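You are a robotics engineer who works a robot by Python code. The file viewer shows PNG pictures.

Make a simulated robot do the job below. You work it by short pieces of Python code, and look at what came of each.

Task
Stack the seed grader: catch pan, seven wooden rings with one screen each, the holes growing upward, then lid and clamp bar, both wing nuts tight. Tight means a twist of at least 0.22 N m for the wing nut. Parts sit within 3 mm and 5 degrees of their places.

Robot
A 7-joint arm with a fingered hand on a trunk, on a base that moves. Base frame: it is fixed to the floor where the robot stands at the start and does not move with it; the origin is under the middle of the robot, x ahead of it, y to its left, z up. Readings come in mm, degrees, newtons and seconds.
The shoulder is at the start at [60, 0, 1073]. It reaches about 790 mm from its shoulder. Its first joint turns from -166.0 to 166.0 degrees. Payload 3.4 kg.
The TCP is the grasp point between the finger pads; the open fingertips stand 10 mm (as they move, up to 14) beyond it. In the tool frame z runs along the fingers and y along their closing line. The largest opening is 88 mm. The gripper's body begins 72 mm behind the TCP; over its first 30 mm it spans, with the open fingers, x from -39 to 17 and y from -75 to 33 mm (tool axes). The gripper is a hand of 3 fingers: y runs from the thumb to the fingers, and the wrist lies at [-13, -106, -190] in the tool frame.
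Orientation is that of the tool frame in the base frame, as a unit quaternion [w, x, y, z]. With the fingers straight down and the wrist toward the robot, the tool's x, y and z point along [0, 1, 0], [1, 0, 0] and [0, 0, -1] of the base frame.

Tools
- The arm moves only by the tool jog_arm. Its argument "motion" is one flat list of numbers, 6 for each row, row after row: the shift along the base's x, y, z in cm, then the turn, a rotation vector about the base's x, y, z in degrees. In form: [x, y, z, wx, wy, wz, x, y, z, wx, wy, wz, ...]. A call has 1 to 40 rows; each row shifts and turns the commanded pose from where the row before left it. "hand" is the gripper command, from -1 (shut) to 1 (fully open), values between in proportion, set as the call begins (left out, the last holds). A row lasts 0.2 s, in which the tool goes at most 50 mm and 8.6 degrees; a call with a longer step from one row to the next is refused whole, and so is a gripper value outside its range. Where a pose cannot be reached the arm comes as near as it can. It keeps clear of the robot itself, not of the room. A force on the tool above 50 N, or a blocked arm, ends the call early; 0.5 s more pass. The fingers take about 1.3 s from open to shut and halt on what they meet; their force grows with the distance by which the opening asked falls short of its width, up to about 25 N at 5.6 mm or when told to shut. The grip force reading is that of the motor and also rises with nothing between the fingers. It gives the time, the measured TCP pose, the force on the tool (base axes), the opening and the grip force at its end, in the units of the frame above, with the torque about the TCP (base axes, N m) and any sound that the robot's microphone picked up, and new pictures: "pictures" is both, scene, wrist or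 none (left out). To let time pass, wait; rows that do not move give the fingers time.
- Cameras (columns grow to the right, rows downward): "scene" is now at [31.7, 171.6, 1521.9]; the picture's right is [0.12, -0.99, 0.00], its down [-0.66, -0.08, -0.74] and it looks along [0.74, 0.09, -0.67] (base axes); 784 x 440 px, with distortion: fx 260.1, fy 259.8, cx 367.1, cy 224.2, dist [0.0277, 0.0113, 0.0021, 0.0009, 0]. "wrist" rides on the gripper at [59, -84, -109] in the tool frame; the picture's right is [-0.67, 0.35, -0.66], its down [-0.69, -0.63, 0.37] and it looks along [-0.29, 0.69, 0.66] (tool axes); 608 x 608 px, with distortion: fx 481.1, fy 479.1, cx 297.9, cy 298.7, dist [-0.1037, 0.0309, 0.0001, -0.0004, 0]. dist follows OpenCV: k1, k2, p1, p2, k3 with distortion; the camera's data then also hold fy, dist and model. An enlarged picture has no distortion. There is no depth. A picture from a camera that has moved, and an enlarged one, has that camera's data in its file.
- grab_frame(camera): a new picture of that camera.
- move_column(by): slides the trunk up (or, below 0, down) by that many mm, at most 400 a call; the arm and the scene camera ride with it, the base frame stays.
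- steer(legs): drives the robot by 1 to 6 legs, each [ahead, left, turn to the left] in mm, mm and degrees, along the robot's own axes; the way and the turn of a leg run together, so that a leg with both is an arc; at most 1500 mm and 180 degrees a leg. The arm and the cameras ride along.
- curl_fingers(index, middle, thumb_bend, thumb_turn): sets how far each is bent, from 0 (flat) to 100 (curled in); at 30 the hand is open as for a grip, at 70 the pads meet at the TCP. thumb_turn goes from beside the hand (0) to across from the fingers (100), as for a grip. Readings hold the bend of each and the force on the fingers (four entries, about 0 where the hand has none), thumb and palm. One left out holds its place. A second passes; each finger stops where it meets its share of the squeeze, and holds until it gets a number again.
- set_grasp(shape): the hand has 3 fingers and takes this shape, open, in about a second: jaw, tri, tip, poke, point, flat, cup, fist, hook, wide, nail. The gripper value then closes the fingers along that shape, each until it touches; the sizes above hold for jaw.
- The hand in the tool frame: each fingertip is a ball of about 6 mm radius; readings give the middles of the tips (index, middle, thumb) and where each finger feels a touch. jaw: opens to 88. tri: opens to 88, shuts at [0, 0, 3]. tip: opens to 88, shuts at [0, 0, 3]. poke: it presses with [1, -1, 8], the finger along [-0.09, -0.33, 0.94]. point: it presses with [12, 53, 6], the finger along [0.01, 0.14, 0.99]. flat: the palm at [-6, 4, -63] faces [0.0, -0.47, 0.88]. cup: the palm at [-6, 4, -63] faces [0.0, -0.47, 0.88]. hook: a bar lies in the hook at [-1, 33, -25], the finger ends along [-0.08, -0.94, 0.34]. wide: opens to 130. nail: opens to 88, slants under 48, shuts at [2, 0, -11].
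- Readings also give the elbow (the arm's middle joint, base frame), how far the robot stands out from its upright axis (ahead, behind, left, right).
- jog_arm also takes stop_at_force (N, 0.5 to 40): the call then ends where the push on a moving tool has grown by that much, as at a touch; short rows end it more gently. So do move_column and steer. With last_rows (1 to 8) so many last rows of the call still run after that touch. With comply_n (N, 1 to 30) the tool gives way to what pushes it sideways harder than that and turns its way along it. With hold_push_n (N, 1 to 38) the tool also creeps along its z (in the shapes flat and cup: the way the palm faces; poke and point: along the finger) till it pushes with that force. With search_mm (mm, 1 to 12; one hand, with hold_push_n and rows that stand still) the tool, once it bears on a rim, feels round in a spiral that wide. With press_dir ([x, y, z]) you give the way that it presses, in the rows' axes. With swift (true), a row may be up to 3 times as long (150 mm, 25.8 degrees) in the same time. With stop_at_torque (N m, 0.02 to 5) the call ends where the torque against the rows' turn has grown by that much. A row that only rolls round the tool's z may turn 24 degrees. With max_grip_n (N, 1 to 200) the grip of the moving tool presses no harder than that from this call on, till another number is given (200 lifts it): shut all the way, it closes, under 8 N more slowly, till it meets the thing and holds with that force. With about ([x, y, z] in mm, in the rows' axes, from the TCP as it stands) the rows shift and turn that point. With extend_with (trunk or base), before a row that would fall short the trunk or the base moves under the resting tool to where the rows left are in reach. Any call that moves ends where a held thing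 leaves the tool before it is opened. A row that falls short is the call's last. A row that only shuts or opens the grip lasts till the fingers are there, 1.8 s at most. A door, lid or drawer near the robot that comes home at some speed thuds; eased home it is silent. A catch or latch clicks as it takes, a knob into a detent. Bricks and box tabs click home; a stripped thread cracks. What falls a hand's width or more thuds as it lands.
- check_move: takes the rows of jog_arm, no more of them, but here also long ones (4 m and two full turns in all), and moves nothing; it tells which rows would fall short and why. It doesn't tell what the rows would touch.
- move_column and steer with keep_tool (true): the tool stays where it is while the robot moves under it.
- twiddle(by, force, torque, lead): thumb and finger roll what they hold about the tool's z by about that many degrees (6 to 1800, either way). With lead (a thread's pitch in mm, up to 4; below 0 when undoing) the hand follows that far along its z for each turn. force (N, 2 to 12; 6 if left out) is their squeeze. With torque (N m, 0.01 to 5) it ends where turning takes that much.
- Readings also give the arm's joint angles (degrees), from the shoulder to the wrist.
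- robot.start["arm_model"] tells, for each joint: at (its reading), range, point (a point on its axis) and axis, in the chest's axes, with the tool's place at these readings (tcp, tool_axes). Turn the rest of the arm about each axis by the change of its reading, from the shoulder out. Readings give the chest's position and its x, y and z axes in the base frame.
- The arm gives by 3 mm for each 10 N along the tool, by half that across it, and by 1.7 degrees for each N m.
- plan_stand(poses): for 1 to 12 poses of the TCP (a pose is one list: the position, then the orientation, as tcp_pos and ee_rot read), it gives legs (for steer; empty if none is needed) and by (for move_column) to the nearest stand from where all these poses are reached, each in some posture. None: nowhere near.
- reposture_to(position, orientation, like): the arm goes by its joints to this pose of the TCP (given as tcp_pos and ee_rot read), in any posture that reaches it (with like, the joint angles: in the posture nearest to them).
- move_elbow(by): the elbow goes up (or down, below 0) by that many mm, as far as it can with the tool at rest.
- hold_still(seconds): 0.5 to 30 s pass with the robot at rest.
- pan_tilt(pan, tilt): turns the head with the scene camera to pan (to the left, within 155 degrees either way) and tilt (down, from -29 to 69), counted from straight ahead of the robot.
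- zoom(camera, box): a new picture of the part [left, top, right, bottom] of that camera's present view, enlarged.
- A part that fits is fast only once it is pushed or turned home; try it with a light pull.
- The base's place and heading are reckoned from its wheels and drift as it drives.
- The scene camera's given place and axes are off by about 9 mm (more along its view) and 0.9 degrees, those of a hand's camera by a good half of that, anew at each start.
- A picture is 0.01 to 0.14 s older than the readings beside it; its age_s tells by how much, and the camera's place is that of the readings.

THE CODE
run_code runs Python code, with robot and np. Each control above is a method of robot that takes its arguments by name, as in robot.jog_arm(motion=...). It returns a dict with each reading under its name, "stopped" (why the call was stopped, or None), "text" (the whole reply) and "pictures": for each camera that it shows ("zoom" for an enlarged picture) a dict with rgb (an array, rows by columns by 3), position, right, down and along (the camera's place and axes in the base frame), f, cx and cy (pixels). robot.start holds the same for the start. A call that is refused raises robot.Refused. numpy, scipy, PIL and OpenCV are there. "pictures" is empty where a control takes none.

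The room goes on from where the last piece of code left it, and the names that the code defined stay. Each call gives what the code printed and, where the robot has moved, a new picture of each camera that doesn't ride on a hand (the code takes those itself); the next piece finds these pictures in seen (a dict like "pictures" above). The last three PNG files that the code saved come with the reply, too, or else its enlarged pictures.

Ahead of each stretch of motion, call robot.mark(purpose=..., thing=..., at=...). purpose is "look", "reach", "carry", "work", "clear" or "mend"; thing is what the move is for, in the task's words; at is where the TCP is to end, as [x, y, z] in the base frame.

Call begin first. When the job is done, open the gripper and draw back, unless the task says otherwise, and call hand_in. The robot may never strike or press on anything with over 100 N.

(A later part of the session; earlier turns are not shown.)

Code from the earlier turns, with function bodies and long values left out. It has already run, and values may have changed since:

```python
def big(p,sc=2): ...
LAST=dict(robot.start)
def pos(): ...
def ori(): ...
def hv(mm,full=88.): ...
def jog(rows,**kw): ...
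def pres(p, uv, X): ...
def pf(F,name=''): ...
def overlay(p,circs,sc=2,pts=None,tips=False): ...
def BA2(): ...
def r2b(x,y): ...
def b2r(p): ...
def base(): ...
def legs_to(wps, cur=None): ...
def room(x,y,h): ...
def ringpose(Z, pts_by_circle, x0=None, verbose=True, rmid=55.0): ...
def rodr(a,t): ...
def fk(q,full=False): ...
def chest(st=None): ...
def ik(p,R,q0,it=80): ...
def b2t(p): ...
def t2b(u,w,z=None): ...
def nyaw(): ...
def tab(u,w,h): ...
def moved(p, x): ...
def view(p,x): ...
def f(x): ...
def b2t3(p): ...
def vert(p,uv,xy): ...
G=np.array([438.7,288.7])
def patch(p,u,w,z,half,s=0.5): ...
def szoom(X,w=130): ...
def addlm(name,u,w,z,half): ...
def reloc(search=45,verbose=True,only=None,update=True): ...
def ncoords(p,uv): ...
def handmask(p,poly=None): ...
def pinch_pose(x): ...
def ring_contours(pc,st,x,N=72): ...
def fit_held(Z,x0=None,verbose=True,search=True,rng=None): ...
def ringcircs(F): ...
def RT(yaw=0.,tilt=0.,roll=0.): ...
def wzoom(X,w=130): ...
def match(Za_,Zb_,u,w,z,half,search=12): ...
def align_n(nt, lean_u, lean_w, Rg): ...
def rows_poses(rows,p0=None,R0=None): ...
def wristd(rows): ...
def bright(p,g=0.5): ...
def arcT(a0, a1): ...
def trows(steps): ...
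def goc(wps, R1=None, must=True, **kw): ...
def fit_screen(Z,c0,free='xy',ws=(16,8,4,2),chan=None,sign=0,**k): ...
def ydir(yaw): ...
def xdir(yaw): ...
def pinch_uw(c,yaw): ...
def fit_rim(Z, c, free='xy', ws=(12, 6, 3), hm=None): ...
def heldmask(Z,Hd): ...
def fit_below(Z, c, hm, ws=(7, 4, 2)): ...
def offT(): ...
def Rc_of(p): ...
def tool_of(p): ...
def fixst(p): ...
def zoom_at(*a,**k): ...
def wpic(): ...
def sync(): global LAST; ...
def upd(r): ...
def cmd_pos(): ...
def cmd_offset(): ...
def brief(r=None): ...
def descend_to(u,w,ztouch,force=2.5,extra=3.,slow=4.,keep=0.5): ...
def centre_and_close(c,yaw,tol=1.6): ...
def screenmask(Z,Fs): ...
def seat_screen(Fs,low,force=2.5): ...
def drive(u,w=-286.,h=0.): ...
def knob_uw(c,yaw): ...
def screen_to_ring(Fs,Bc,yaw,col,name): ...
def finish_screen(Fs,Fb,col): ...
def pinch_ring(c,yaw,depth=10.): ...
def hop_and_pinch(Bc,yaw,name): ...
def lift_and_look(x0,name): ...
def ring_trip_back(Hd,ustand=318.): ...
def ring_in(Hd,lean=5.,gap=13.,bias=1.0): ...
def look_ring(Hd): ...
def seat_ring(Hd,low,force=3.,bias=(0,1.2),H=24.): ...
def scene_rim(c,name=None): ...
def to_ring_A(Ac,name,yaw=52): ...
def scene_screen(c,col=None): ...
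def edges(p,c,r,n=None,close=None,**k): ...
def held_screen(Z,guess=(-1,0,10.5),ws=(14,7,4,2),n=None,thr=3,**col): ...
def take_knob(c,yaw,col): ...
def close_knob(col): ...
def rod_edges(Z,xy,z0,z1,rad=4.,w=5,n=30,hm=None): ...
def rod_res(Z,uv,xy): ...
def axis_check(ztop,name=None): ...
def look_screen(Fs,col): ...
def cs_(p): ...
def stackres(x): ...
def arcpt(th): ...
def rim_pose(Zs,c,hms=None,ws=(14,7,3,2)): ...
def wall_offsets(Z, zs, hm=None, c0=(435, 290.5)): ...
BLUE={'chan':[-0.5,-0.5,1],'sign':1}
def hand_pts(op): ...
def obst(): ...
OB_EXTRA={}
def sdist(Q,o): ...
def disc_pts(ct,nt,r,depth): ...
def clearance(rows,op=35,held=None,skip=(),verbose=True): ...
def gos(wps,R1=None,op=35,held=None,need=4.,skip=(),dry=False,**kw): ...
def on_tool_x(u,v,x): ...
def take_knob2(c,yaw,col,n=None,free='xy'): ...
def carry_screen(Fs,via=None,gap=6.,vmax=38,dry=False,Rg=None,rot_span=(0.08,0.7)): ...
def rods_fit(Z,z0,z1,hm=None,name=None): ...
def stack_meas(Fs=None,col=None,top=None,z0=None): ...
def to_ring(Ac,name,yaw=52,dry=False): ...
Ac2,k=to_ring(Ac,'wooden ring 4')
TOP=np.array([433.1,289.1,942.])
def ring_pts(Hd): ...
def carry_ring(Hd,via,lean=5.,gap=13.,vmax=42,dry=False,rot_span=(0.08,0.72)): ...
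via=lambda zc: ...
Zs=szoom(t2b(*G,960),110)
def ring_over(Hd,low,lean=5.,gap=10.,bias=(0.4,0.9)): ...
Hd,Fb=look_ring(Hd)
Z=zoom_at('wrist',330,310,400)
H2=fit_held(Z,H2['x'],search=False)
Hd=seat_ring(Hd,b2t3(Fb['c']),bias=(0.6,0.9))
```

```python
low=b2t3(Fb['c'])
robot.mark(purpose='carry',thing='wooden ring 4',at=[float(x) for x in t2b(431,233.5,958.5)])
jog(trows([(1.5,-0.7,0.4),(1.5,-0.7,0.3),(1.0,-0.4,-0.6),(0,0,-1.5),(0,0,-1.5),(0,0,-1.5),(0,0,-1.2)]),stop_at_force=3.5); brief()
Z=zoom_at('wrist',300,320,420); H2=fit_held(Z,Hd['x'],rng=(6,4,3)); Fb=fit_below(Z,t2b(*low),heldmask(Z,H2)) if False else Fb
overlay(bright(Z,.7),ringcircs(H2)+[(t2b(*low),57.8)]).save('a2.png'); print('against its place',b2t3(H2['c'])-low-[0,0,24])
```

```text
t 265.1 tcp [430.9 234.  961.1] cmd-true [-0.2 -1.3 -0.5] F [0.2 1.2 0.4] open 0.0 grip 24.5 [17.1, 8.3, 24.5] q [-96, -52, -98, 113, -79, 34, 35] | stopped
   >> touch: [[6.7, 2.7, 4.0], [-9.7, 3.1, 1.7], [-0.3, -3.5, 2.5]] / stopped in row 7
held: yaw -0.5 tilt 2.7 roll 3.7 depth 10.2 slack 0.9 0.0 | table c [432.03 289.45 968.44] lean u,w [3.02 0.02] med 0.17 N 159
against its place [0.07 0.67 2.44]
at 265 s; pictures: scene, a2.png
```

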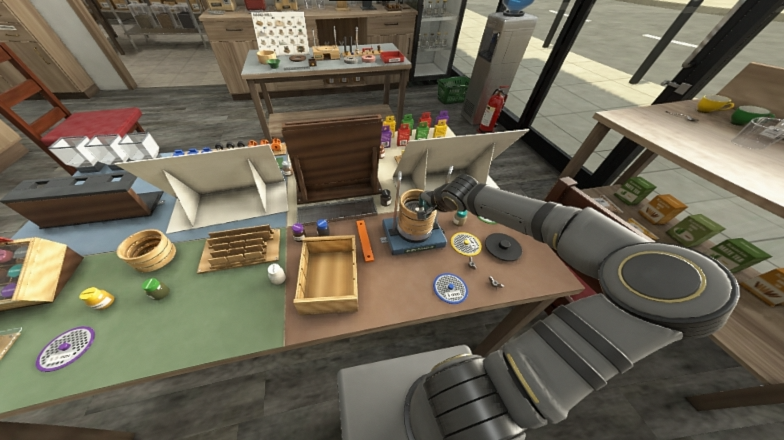

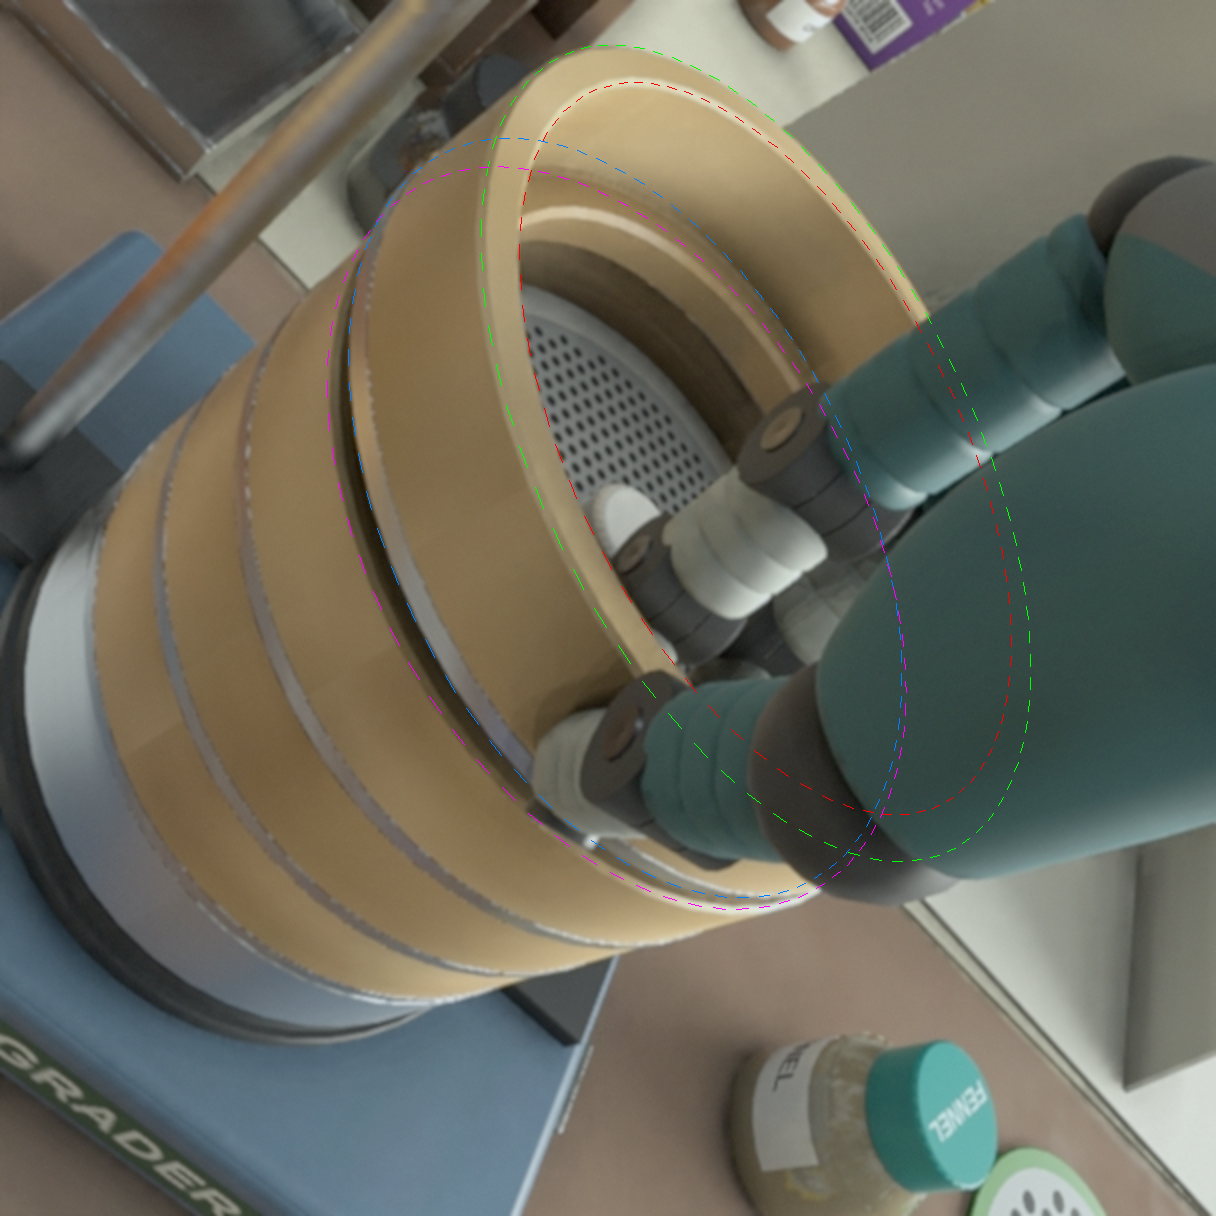

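```python
Zs=szoom(t2b(*G,945),90); overlay(cs_(Zs),ringcircs(H2)[:2]+[(t2b(*low),57.8)]).save('a2.png')
Zw=zoom_at('wrist',300,320,420)
Rp=rim_pose([Zw,Zs],H2['c'],hms=[handmask(Zw),None],ws=(7,4,2))
big(bright(Zs,.8),2).save('a1.png')
```

```text
rim [431.81 287.33 969.79] lean u,w [ 2.52 -0.05] med 0.08 inl 0.98 N 183
at 265 s; pictures: a2.png, a1.png
```

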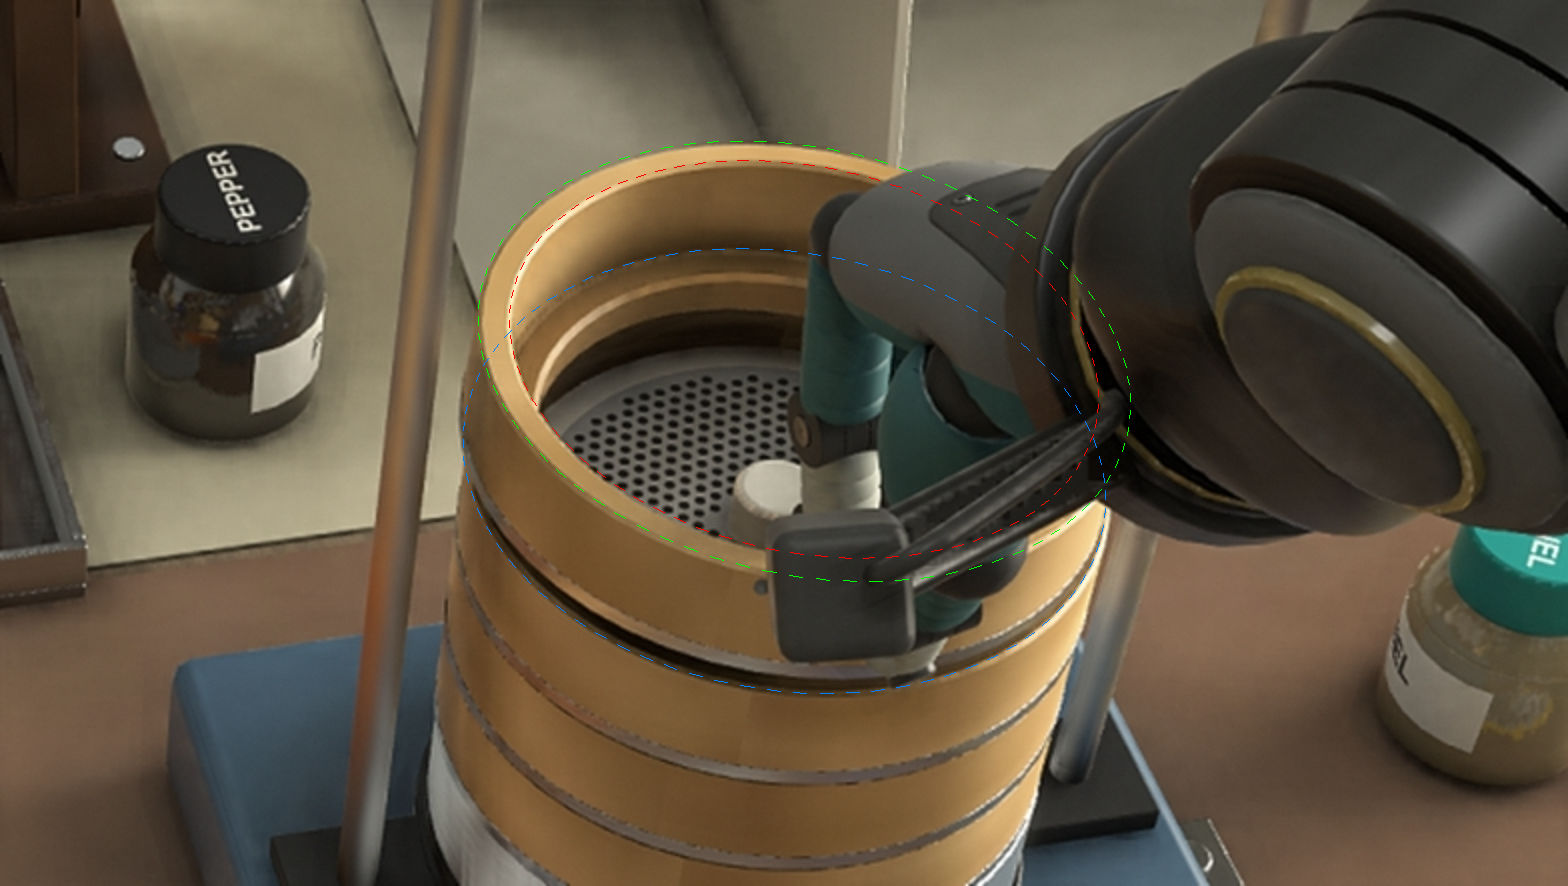

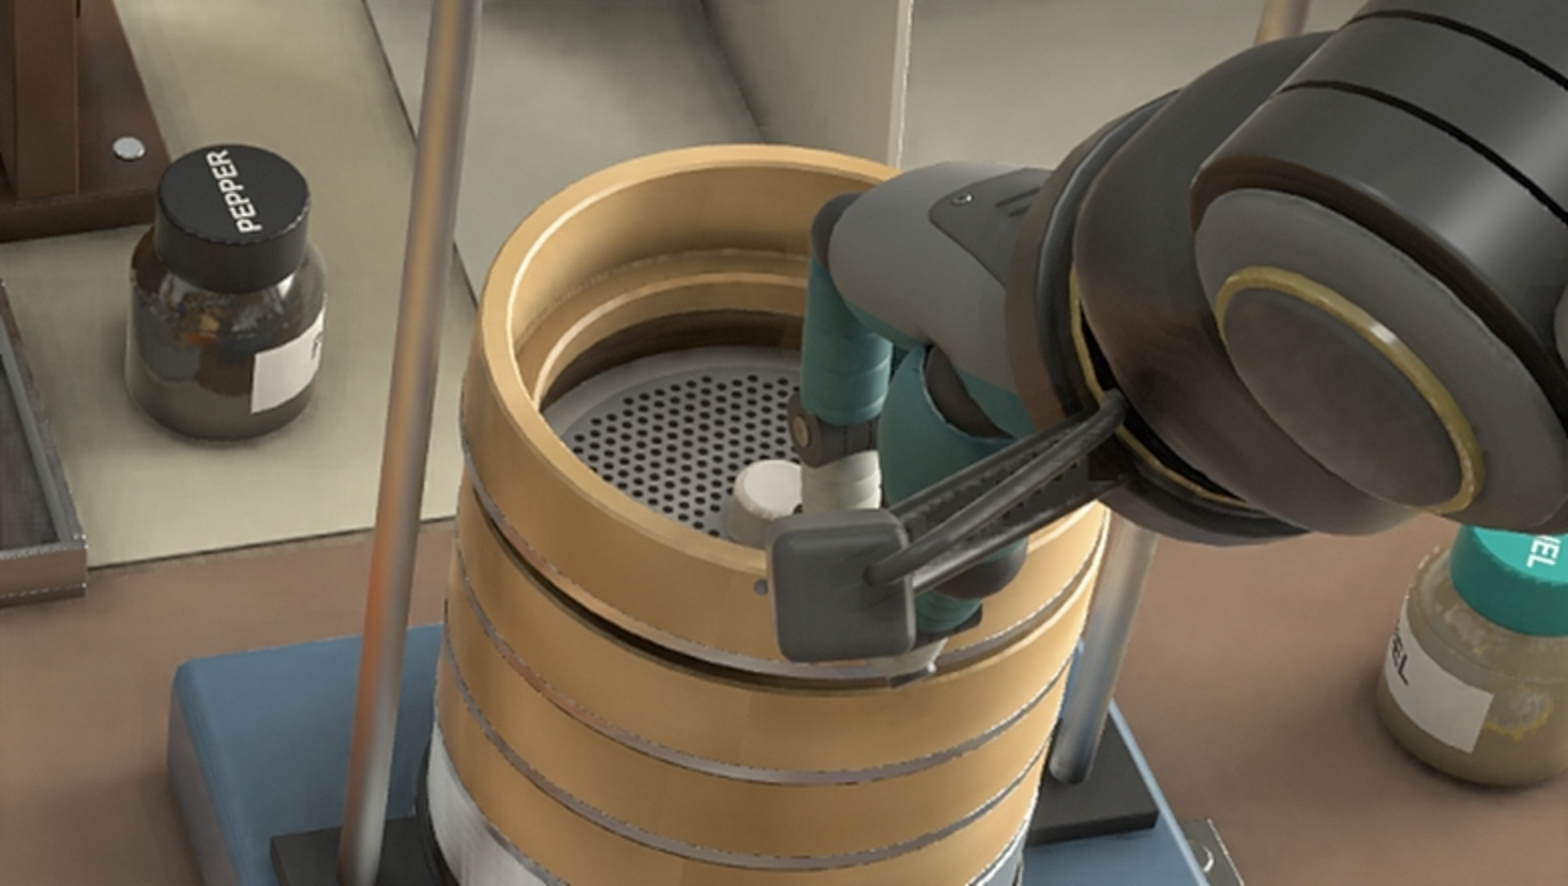

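```python
rows=np.array(trows([(1.0,0,0.6),(1.0,0,0.2),(0.3,0,-1.0),(0,0,-1.3),(0,0,-1.3),(0,0,-1.2)])); rows[0:2,5]=-0.7
jog(rows,stop_at_force=3.5); brief()
Z=zoom_at('wrist',300,320,420); H2=fit_held(Z,H2['x'],rng=(6,4,3))
overlay(bright(Z,.7),ringcircs(H2)+[(t2b(*low),57.8)]).save('a2.png'); print('against its place',b2t3(H2['c'])-low-[0,0,24])
```

```text
t 266.9 tcp [432.2 233.8 955.4] cmd-true [ 0.6 -1.   1.2] F [ 0.  -1.   2.3] open 0.0 grip 24.8 [15.0, 7.3, 22.8] q [-97, -51, -99, 114, -81, 34, 37] 
   >> touch: [[4.8, 3.0, 2.4], [-11.3, 2.7, 3.9], [-2.5, -3.2, 2.0]]
held: yaw -2.7 tilt 2.8 roll 1.0 depth 10.6 slack 0.7 0.0 | table c [431.74 289.04 963.28] lean u,w [ 0.26 -0.05] med 0.18 N 159
against its place [-0.22  0.26 -2.72]
at 267 s; pictures: scene, a2.png
```

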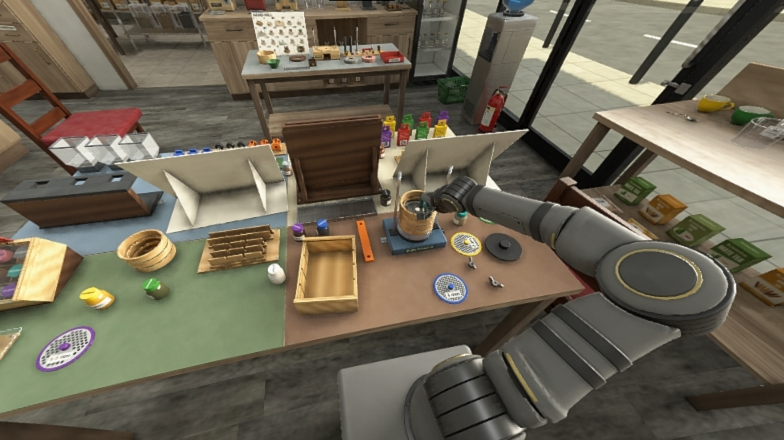

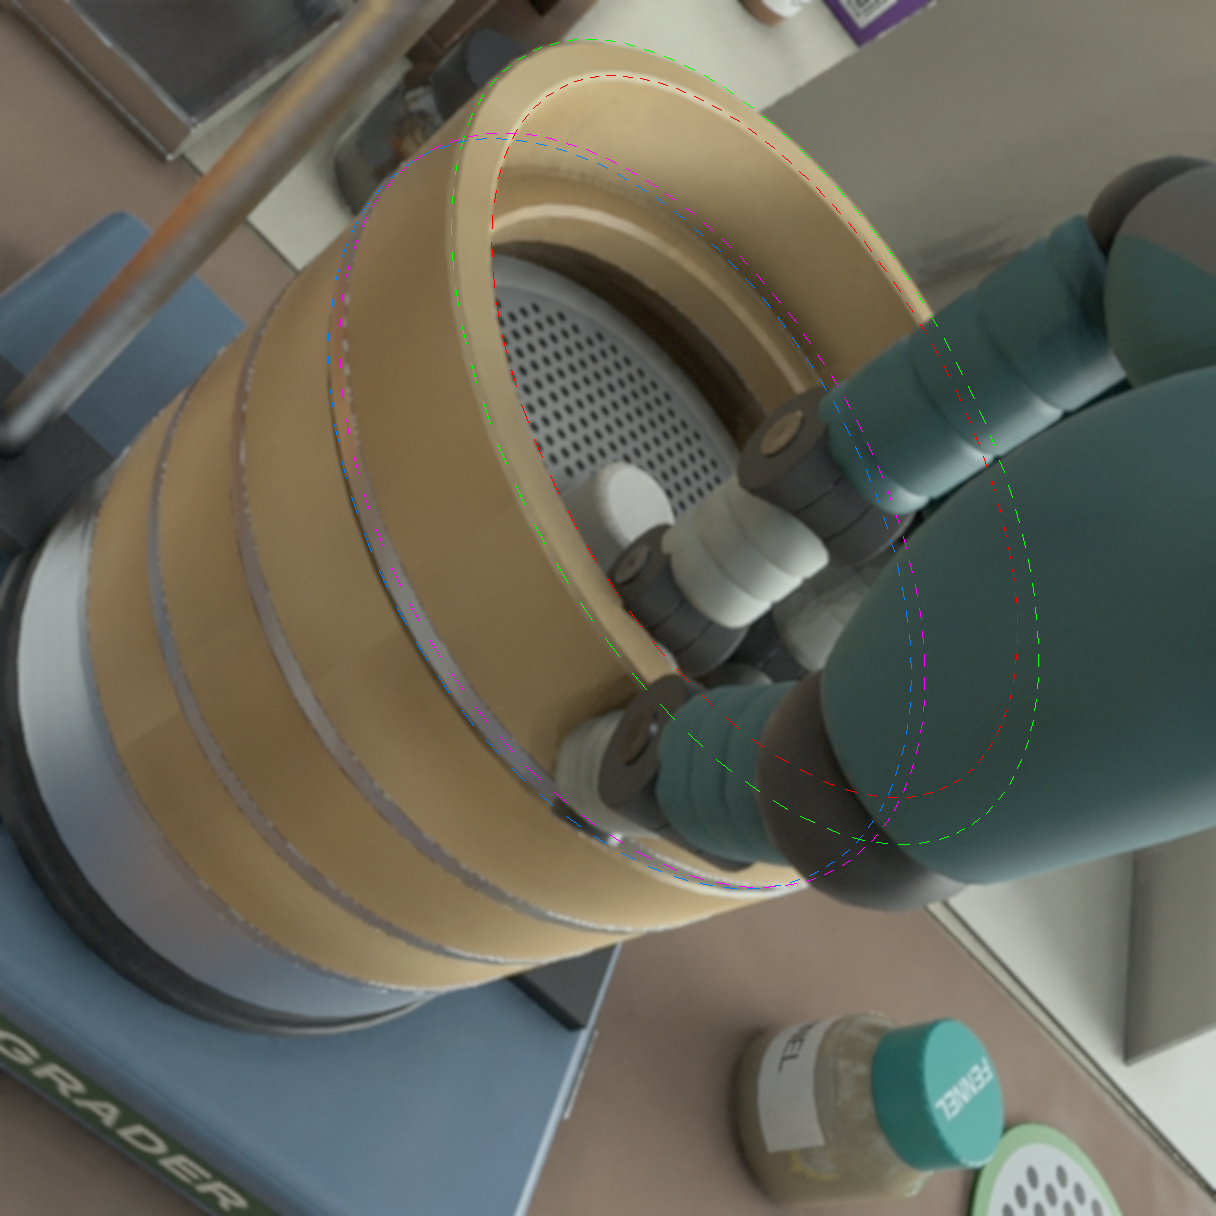

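```python
TOP=np.array([432.6,289.2,966.])
c3=scene_screen((486.8,72.8),BLUE); print(c3)
p=b2t3(pos())
for yaw in (-15,0,15,30):
    pu=knob_uw(c3,yaw); print(yaw)
    wps=[t2b(p[0],p[1],p[2]+34),t2b(p[0]+15,150,p[2]+30),t2b(*pu,885),t2b(*pu,817.5)]
    gos(wps,RT(yaw),op=35,skip=(),vmax=36,acc=8,blend=[16,40,30],rot_span=(0.2,0.85),dry=True)
```

```text
c [1451.4  -419.42  802.4 ] r 44.31 tilt [0. 0.] med 0.24 inl 1.00 N 180
[482.25  73.07 802.4 ]
-15
clearance (13 rows): stack -18.8 (row 0, pt 0)
every row is in reach
wrist distance 247.0 374.0
0
clearance (13 rows): stack -18.8 (row 0, pt 0)
every row is in reach
wrist distance 264.0 374.0
15
clearance (13 rows): stack -18.8 (row 0, pt 0)
every row is in reach
wrist distance 286.0 374.0
30
clearance (13 rows): stack -18.8 (row 0, pt 0)
every row is in reach
wrist distance 306.0 374.0
at 267 s; pictures: scene, 1100_zoom.png
```

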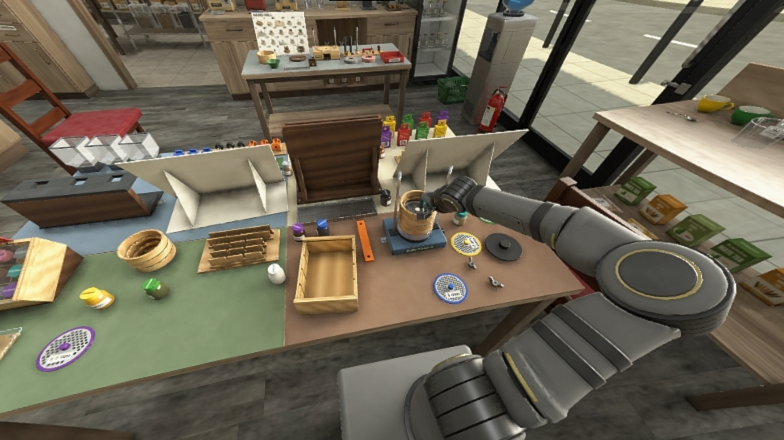

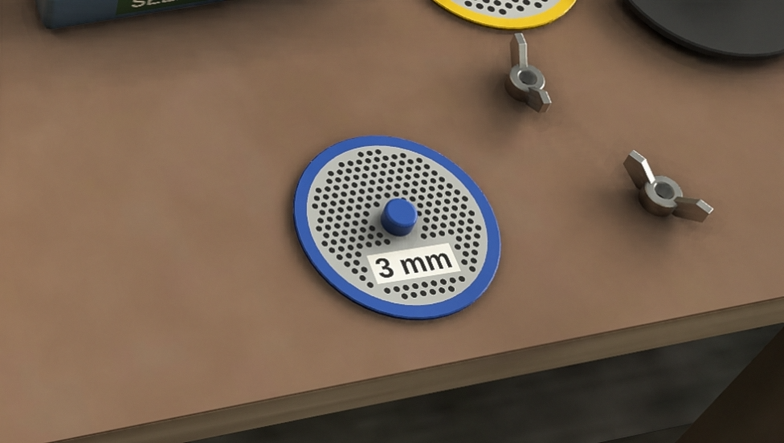

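```python
_sd=sdist
def sdist(Q,o):
    if o[0]!='h': return _sd(Q,o)
    r=np.hypot(Q[:,0]-o[1],Q[:,1]-o[2]); dr=np.abs(r-55)-3; dz=Q[:,2]-o[4]
    a=np.where((dr>0)&(dz>0),np.hypot(dr,dz),np.maximum(dr,dz))
    return np.minimum(a,_sd(Q,('c',o[1],o[2],58.,o[4]-21)))
_obst=obst
def obst():
    O=_obst(); O['stack']=('h',TOP[0],TOP[1],58.,TOP[2]); O.update(OB_EXTRA); return O
yaw=0; pu=knob_uw(c3,yaw)
robot.mark(purpose='reach',thing='3 mm screen',at=[float(x) for x in t2b(*pu,812.7)])
wps=[t2b(p[0],p[1],p[2]+36),t2b(p[0]+15,150,p[2]+32),t2b(*pu,885),t2b(*pu,818)]
gos(wps,RT(yaw),op=33,need=3,vmax=36,acc=8,blend=[14,40,30],rot_span=(0.2,0.85),pre=3,hand=hv(34,130)); brief(); print(LAST['fingertips'])
r=scene_rim(TOP,'a2.png')
k=take_knob2(c3,yaw,BLUE)
if abs(k[0]+0.8)<2.2 and abs(k[1]-1)<3.5 and k[2]<12.5: Fs=close_knob(BLUE); print(LAST['fingertips'])
```

```text
clearance (13 rows): stack 2.2 (row 0, pt 0)
Traceback (most recent call last):
  File "code121", line 14, in <module>
    gos(wps,RT(yaw),op=33,need=3,vmax=36,acc=8,blend=[14,40,30],rot_span=(0.2,0.85),pre=3,hand=hv(34,130)); brief(); print(LAST['fingertips'])
    ~~~^^^^^^^^^^^^^^^^^^^^^^^^^^^^^^^^^^^^^^^^^^^^^^^^^^^^^^^^^^^^^^^^^^^^^^^^^^^^^^^^^^^^^^^^^^^^^^^^^^^
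  File "code96", line 52, in gos
    assert c>need,'too close'
           ^^^^^^
AssertionError: too close
at 267 s; pictures: scene
```

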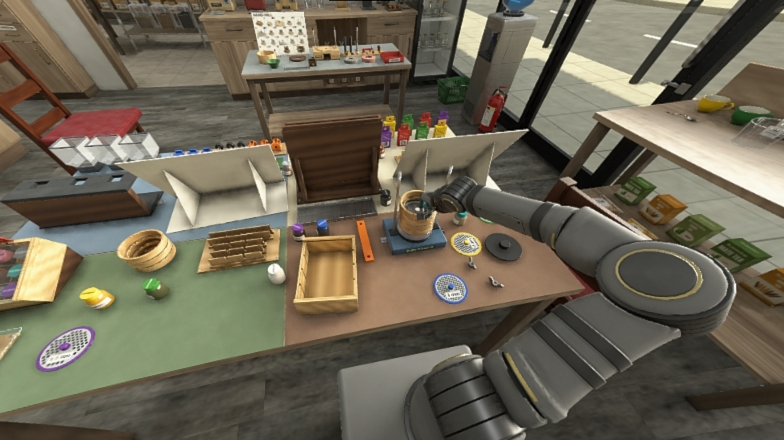

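```python
gos(wps,RT(yaw),op=33,need=1.5,vmax=36,acc=8,blend=[14,40,30],rot_span=(0.2,0.85),pre=3,hand=hv(34,130)); brief(); print(LAST['fingertips'])
r=scene_rim(TOP,'a2.png')
k=take_knob2(c3,yaw,BLUE)
if abs(k[0]+0.8)<2.2 and abs(k[1]-1)<3.5 and k[2]<12.5: Fs=close_knob(BLUE); print(LAST['fingertips'])
```

```text
clearance (13 rows): stack 2.2 (row 0, pt 0)
t 271.9 tcp [481.7  70.  818.3] cmd-true [ 0.2  2.1 -0.2] F [-0.4 -0.1  0.2] open 32.3 grip 0.0 [0.0, 0.1, 0.0] q [-67, -65, -112, 138, -116, 24, 41] 
[[5.7, 24.1, 3.5], [-10.6, 23.2, 4.3], [-0.6, -24.6, 3.5]]
rim [436.41 287.1  966.  ] med 0.10 inl 0.95 N 164
   -> [431.71 287.9  966.  ]
knob [481.92  71.62 802.4 ] in tool [-0.22  1.68 15.9 ] N 141 med 0.09 inl 1.00
t 274.5 tcp [481.2  70.1 814.2] cmd-true [ 0.7  1.6 -0.7] F [-0.5 -0.8 -0.8] open 33.3 grip 0.0 [0.0, 0.0, 0.0] q [-67, -66, -113, 138, -117, 25, 41] 
   >> a touch in row 7; it went on from row 9
in tool [-0.02  1.78 11.82]
t 276.5 tcp [481.3  70.1 814.2] cmd-true [ 0.7  1.5 -0.7] F [-0.   0.3  0.3] open 5.9 grip 11.6 [6.9, 3.4, 10.2] q [-67, -66, -113, 138, -117, 25, 41] 
   >> mean force: [-0.02, 0.21, 0.28] / touch: [[4.3, 6.3, 3.5], [-7.1, 7.2, 3.1], [-0.1, -7.2, 2.6]]
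screen: tool [-0.26  1.59 11.68] table [481.54  71.67 802.57] lean u,w [-0.1   0.07] med 0.00 inl 1.00 N 137
[[6.7, 10.1, 3.7], [-8.3, 9.9, 3.5], [0.3, -11.2, 3.2]]
at 277 s; pictures: scene, a2.png, a1.png
```

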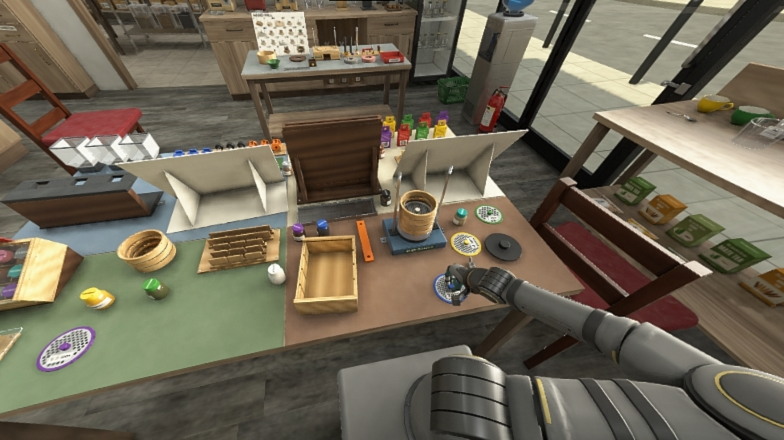

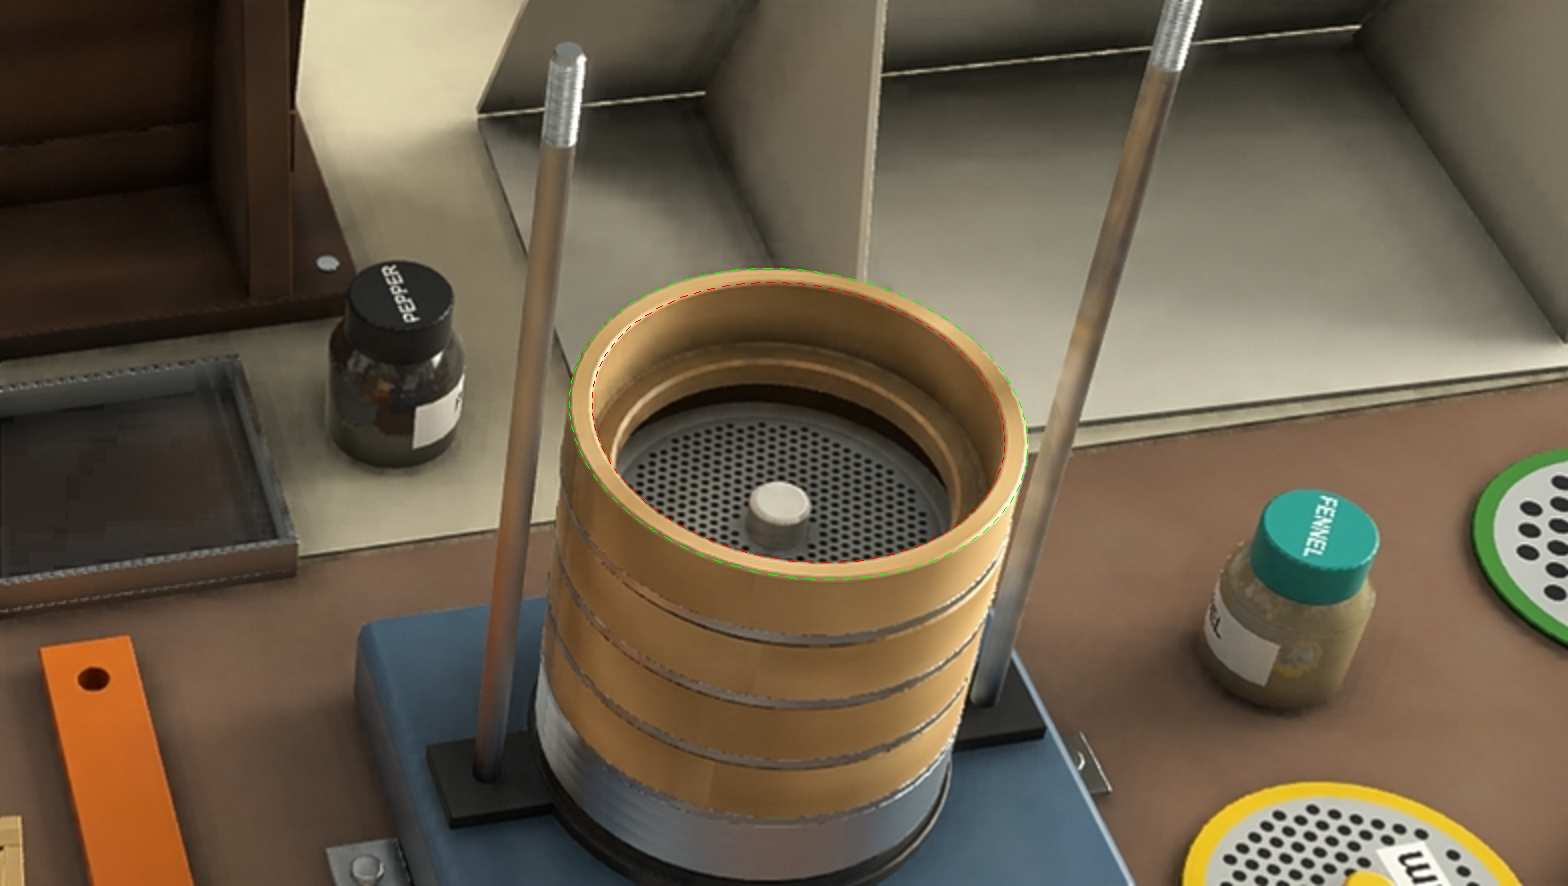

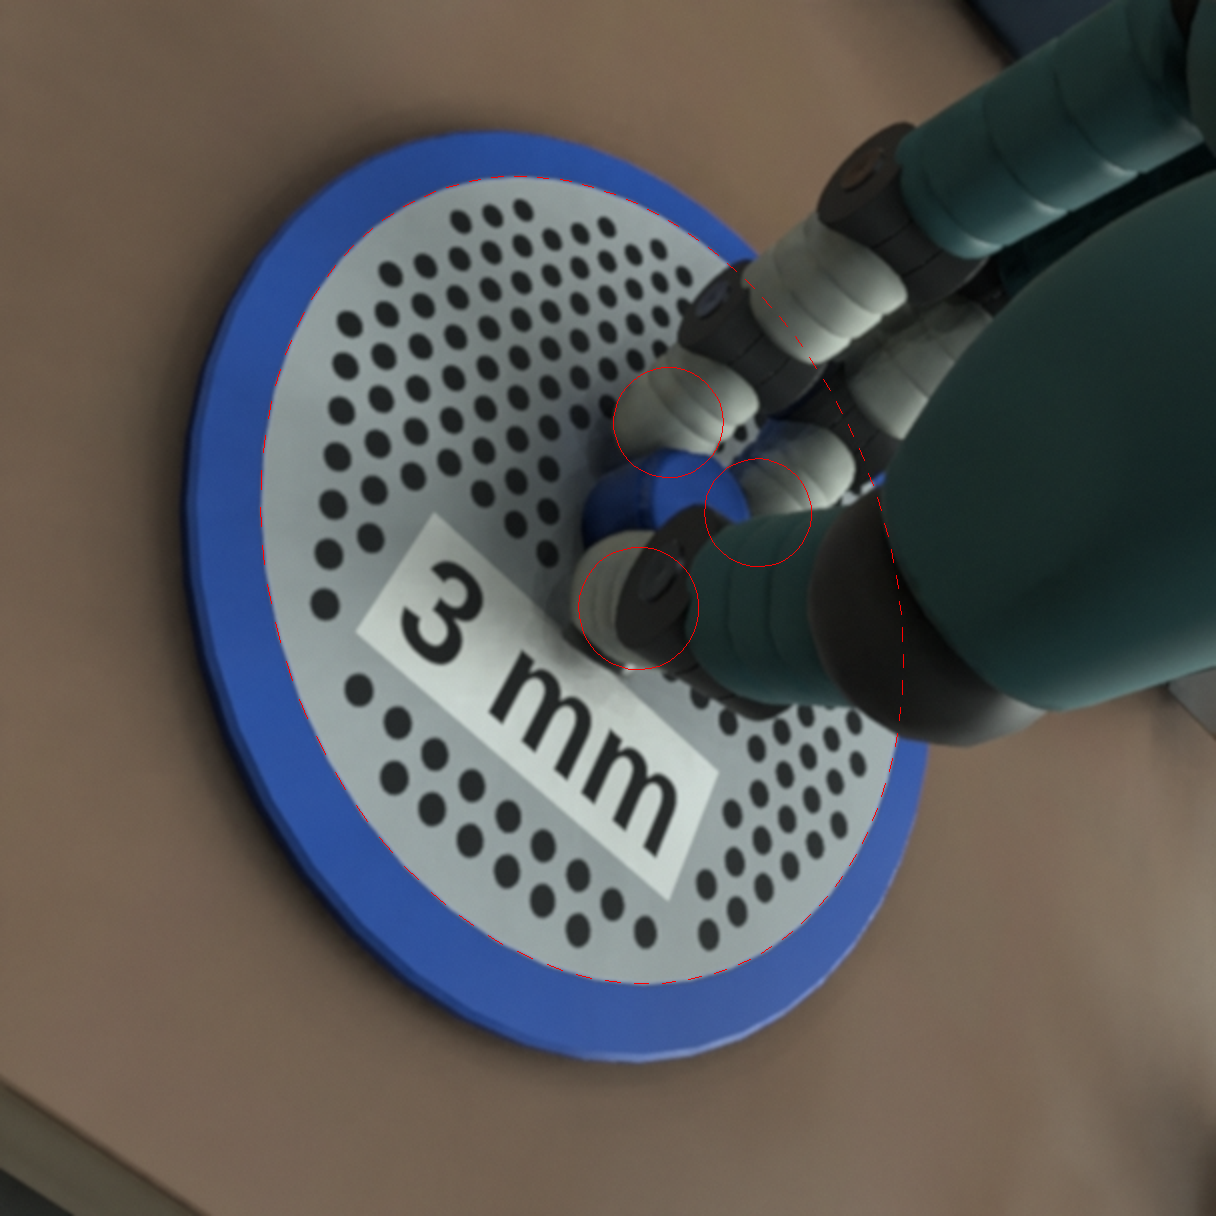

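```python
TOP=np.array([431.9,288.3,965.7])
p=b2t3(pos()); via=lambda zc:[(p[0],p[1]+2,p[2]+40),(440,140,zc-5)]
carry_screen(Fs,via,dry=True)
robot.mark(purpose='carry',thing='3 mm screen',at=[float(x) for x in t2b(TOP[0],TOP[1],TOP[2]-7)])
carry_screen(Fs,via); brief()
Fs,Fb=look_screen(Fs,BLUE)
Z=zoom_at('wrist',303,303,604); hm=screenmask(Z,Fs); ax,pts=rods_fit(Z,(TOP[2]-70,TOP[2]-10),(TOP[2]+15,TOP[2]+45),hm)
F=fit_rim(Z,Fb['c'],free='xyz',ws=(4,2),hm=hm); print(b2t(Fb['c'])-ax,b2t(F['c'])-ax)
```

```text
clearance (15 rows): stack 6.2 (row 14, pt 89), rodL 17.6 (row 14, pt 43), rodR 21.5 (row 14, pt 61)
every row is in reach
wrist distance 265.0 437.0
clearance (15 rows): stack 6.2 (row 14, pt 89), rodL 17.6 (row 14, pt 43), rodR 21.5 (row 14, pt 61)
t 279.9 tcp [431.5 288.  987.1] cmd-true [ 0.1 -1.2 -1.8] F [-0.1  0.1 -0.2] open 6.1 grip 14.0 [10.1, 5.3, 13.9] q [-110, -56, -100, 94, -70, 44, 24] 
   >> touch: [[4.7, 6.7, 3.1], [-6.6, 7.9, 3.0], [0.2, -5.6, 3.4]]
screen: tool [-0.44  1.77 11.39] table [431.94 289.77 975.67] lean u,w [-1.27  1.9 ] med 0.00 inl 1.00 N 136
rim [431.62 288.95 965.7 ] med 0.10 inl 1.00 N 57
axis by rods [434.36 291.58] N [30, 21] med 0.15
rim [430.97 288.58 966.85] med 0.17 inl 0.96 N 84
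[-2.73 -2.62] [-3.39 -3.  ]
at 280 s; pictures: scene, a1.png
```

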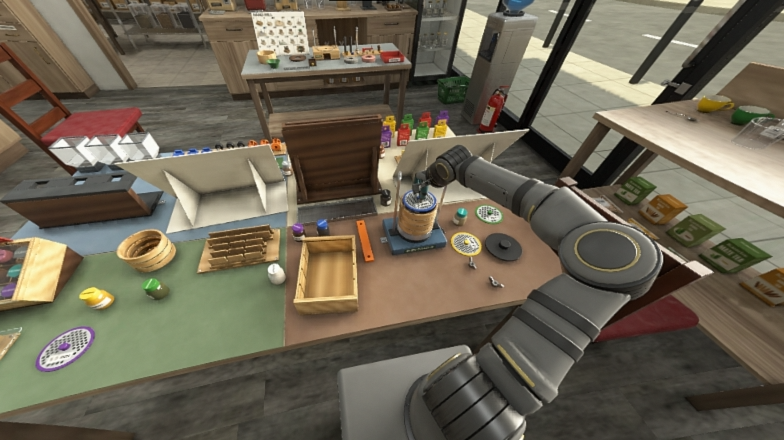

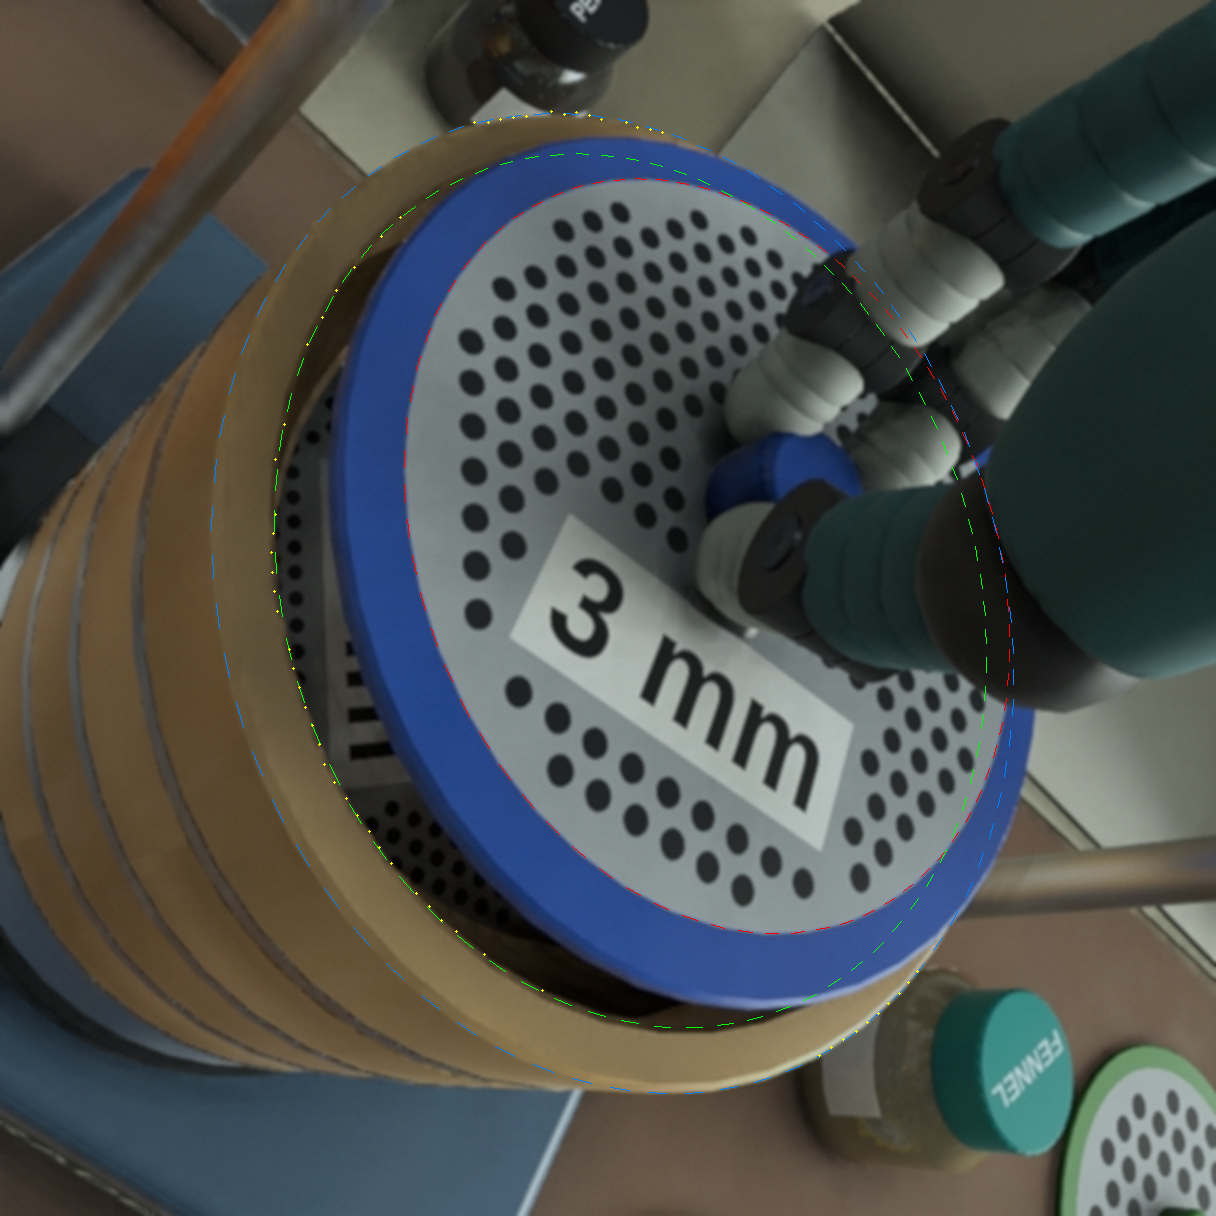

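```python
Fb['c'][2]=966.3
Fs,Fb=finish_screen(Fs,Fb,BLUE)
TOP=b2t3(Fb['c']); ax,Fb,Fs=stack_meas(Fs,BLUE)
```

```text
t 283.2 tcp [430.3 287.5 959.7] cmd-true [ 0.9 -0.8 -0.5] F [0.3 0.5 1.5] open 6.1 grip 14.0 [10.3, 6.2, 14.0] q [-111, -57, -104, 97, -74, 40, 27] | stopped
   >> touch: [[5.5, 6.9, 4.3], [-7.4, 7.5, 4.6], [-0.1, -5.8, 3.4]] / stopped in row 13
expected z 959.7
screen: tool [ 0.47  1.02 11.56] table [429.83 288.49 948.16] lean u,w [-1.27 -1.77] med 0.10 inl 1.00 N 83
rim [431.5 289.8 966.3] med 0.10 inl 0.98 N 116
below the rim by 18.1
axis by rods [434.74 291.48] N [30, 7] med 0.09
rim [431.52 289.79 966.3 ] med 0.12 inl 0.95 N 112
rim off axis [-3.22 -1.69]
screen: tool [ 0.48  1.02 11.56] table [429.82 288.49 948.16] lean u,w [-1.28 -1.9 ] med 0.10 inl 1.00 N 90
screen off axis [-4.92 -2.99]
at 283 s; pictures: scene, a2.png, a1.png
```

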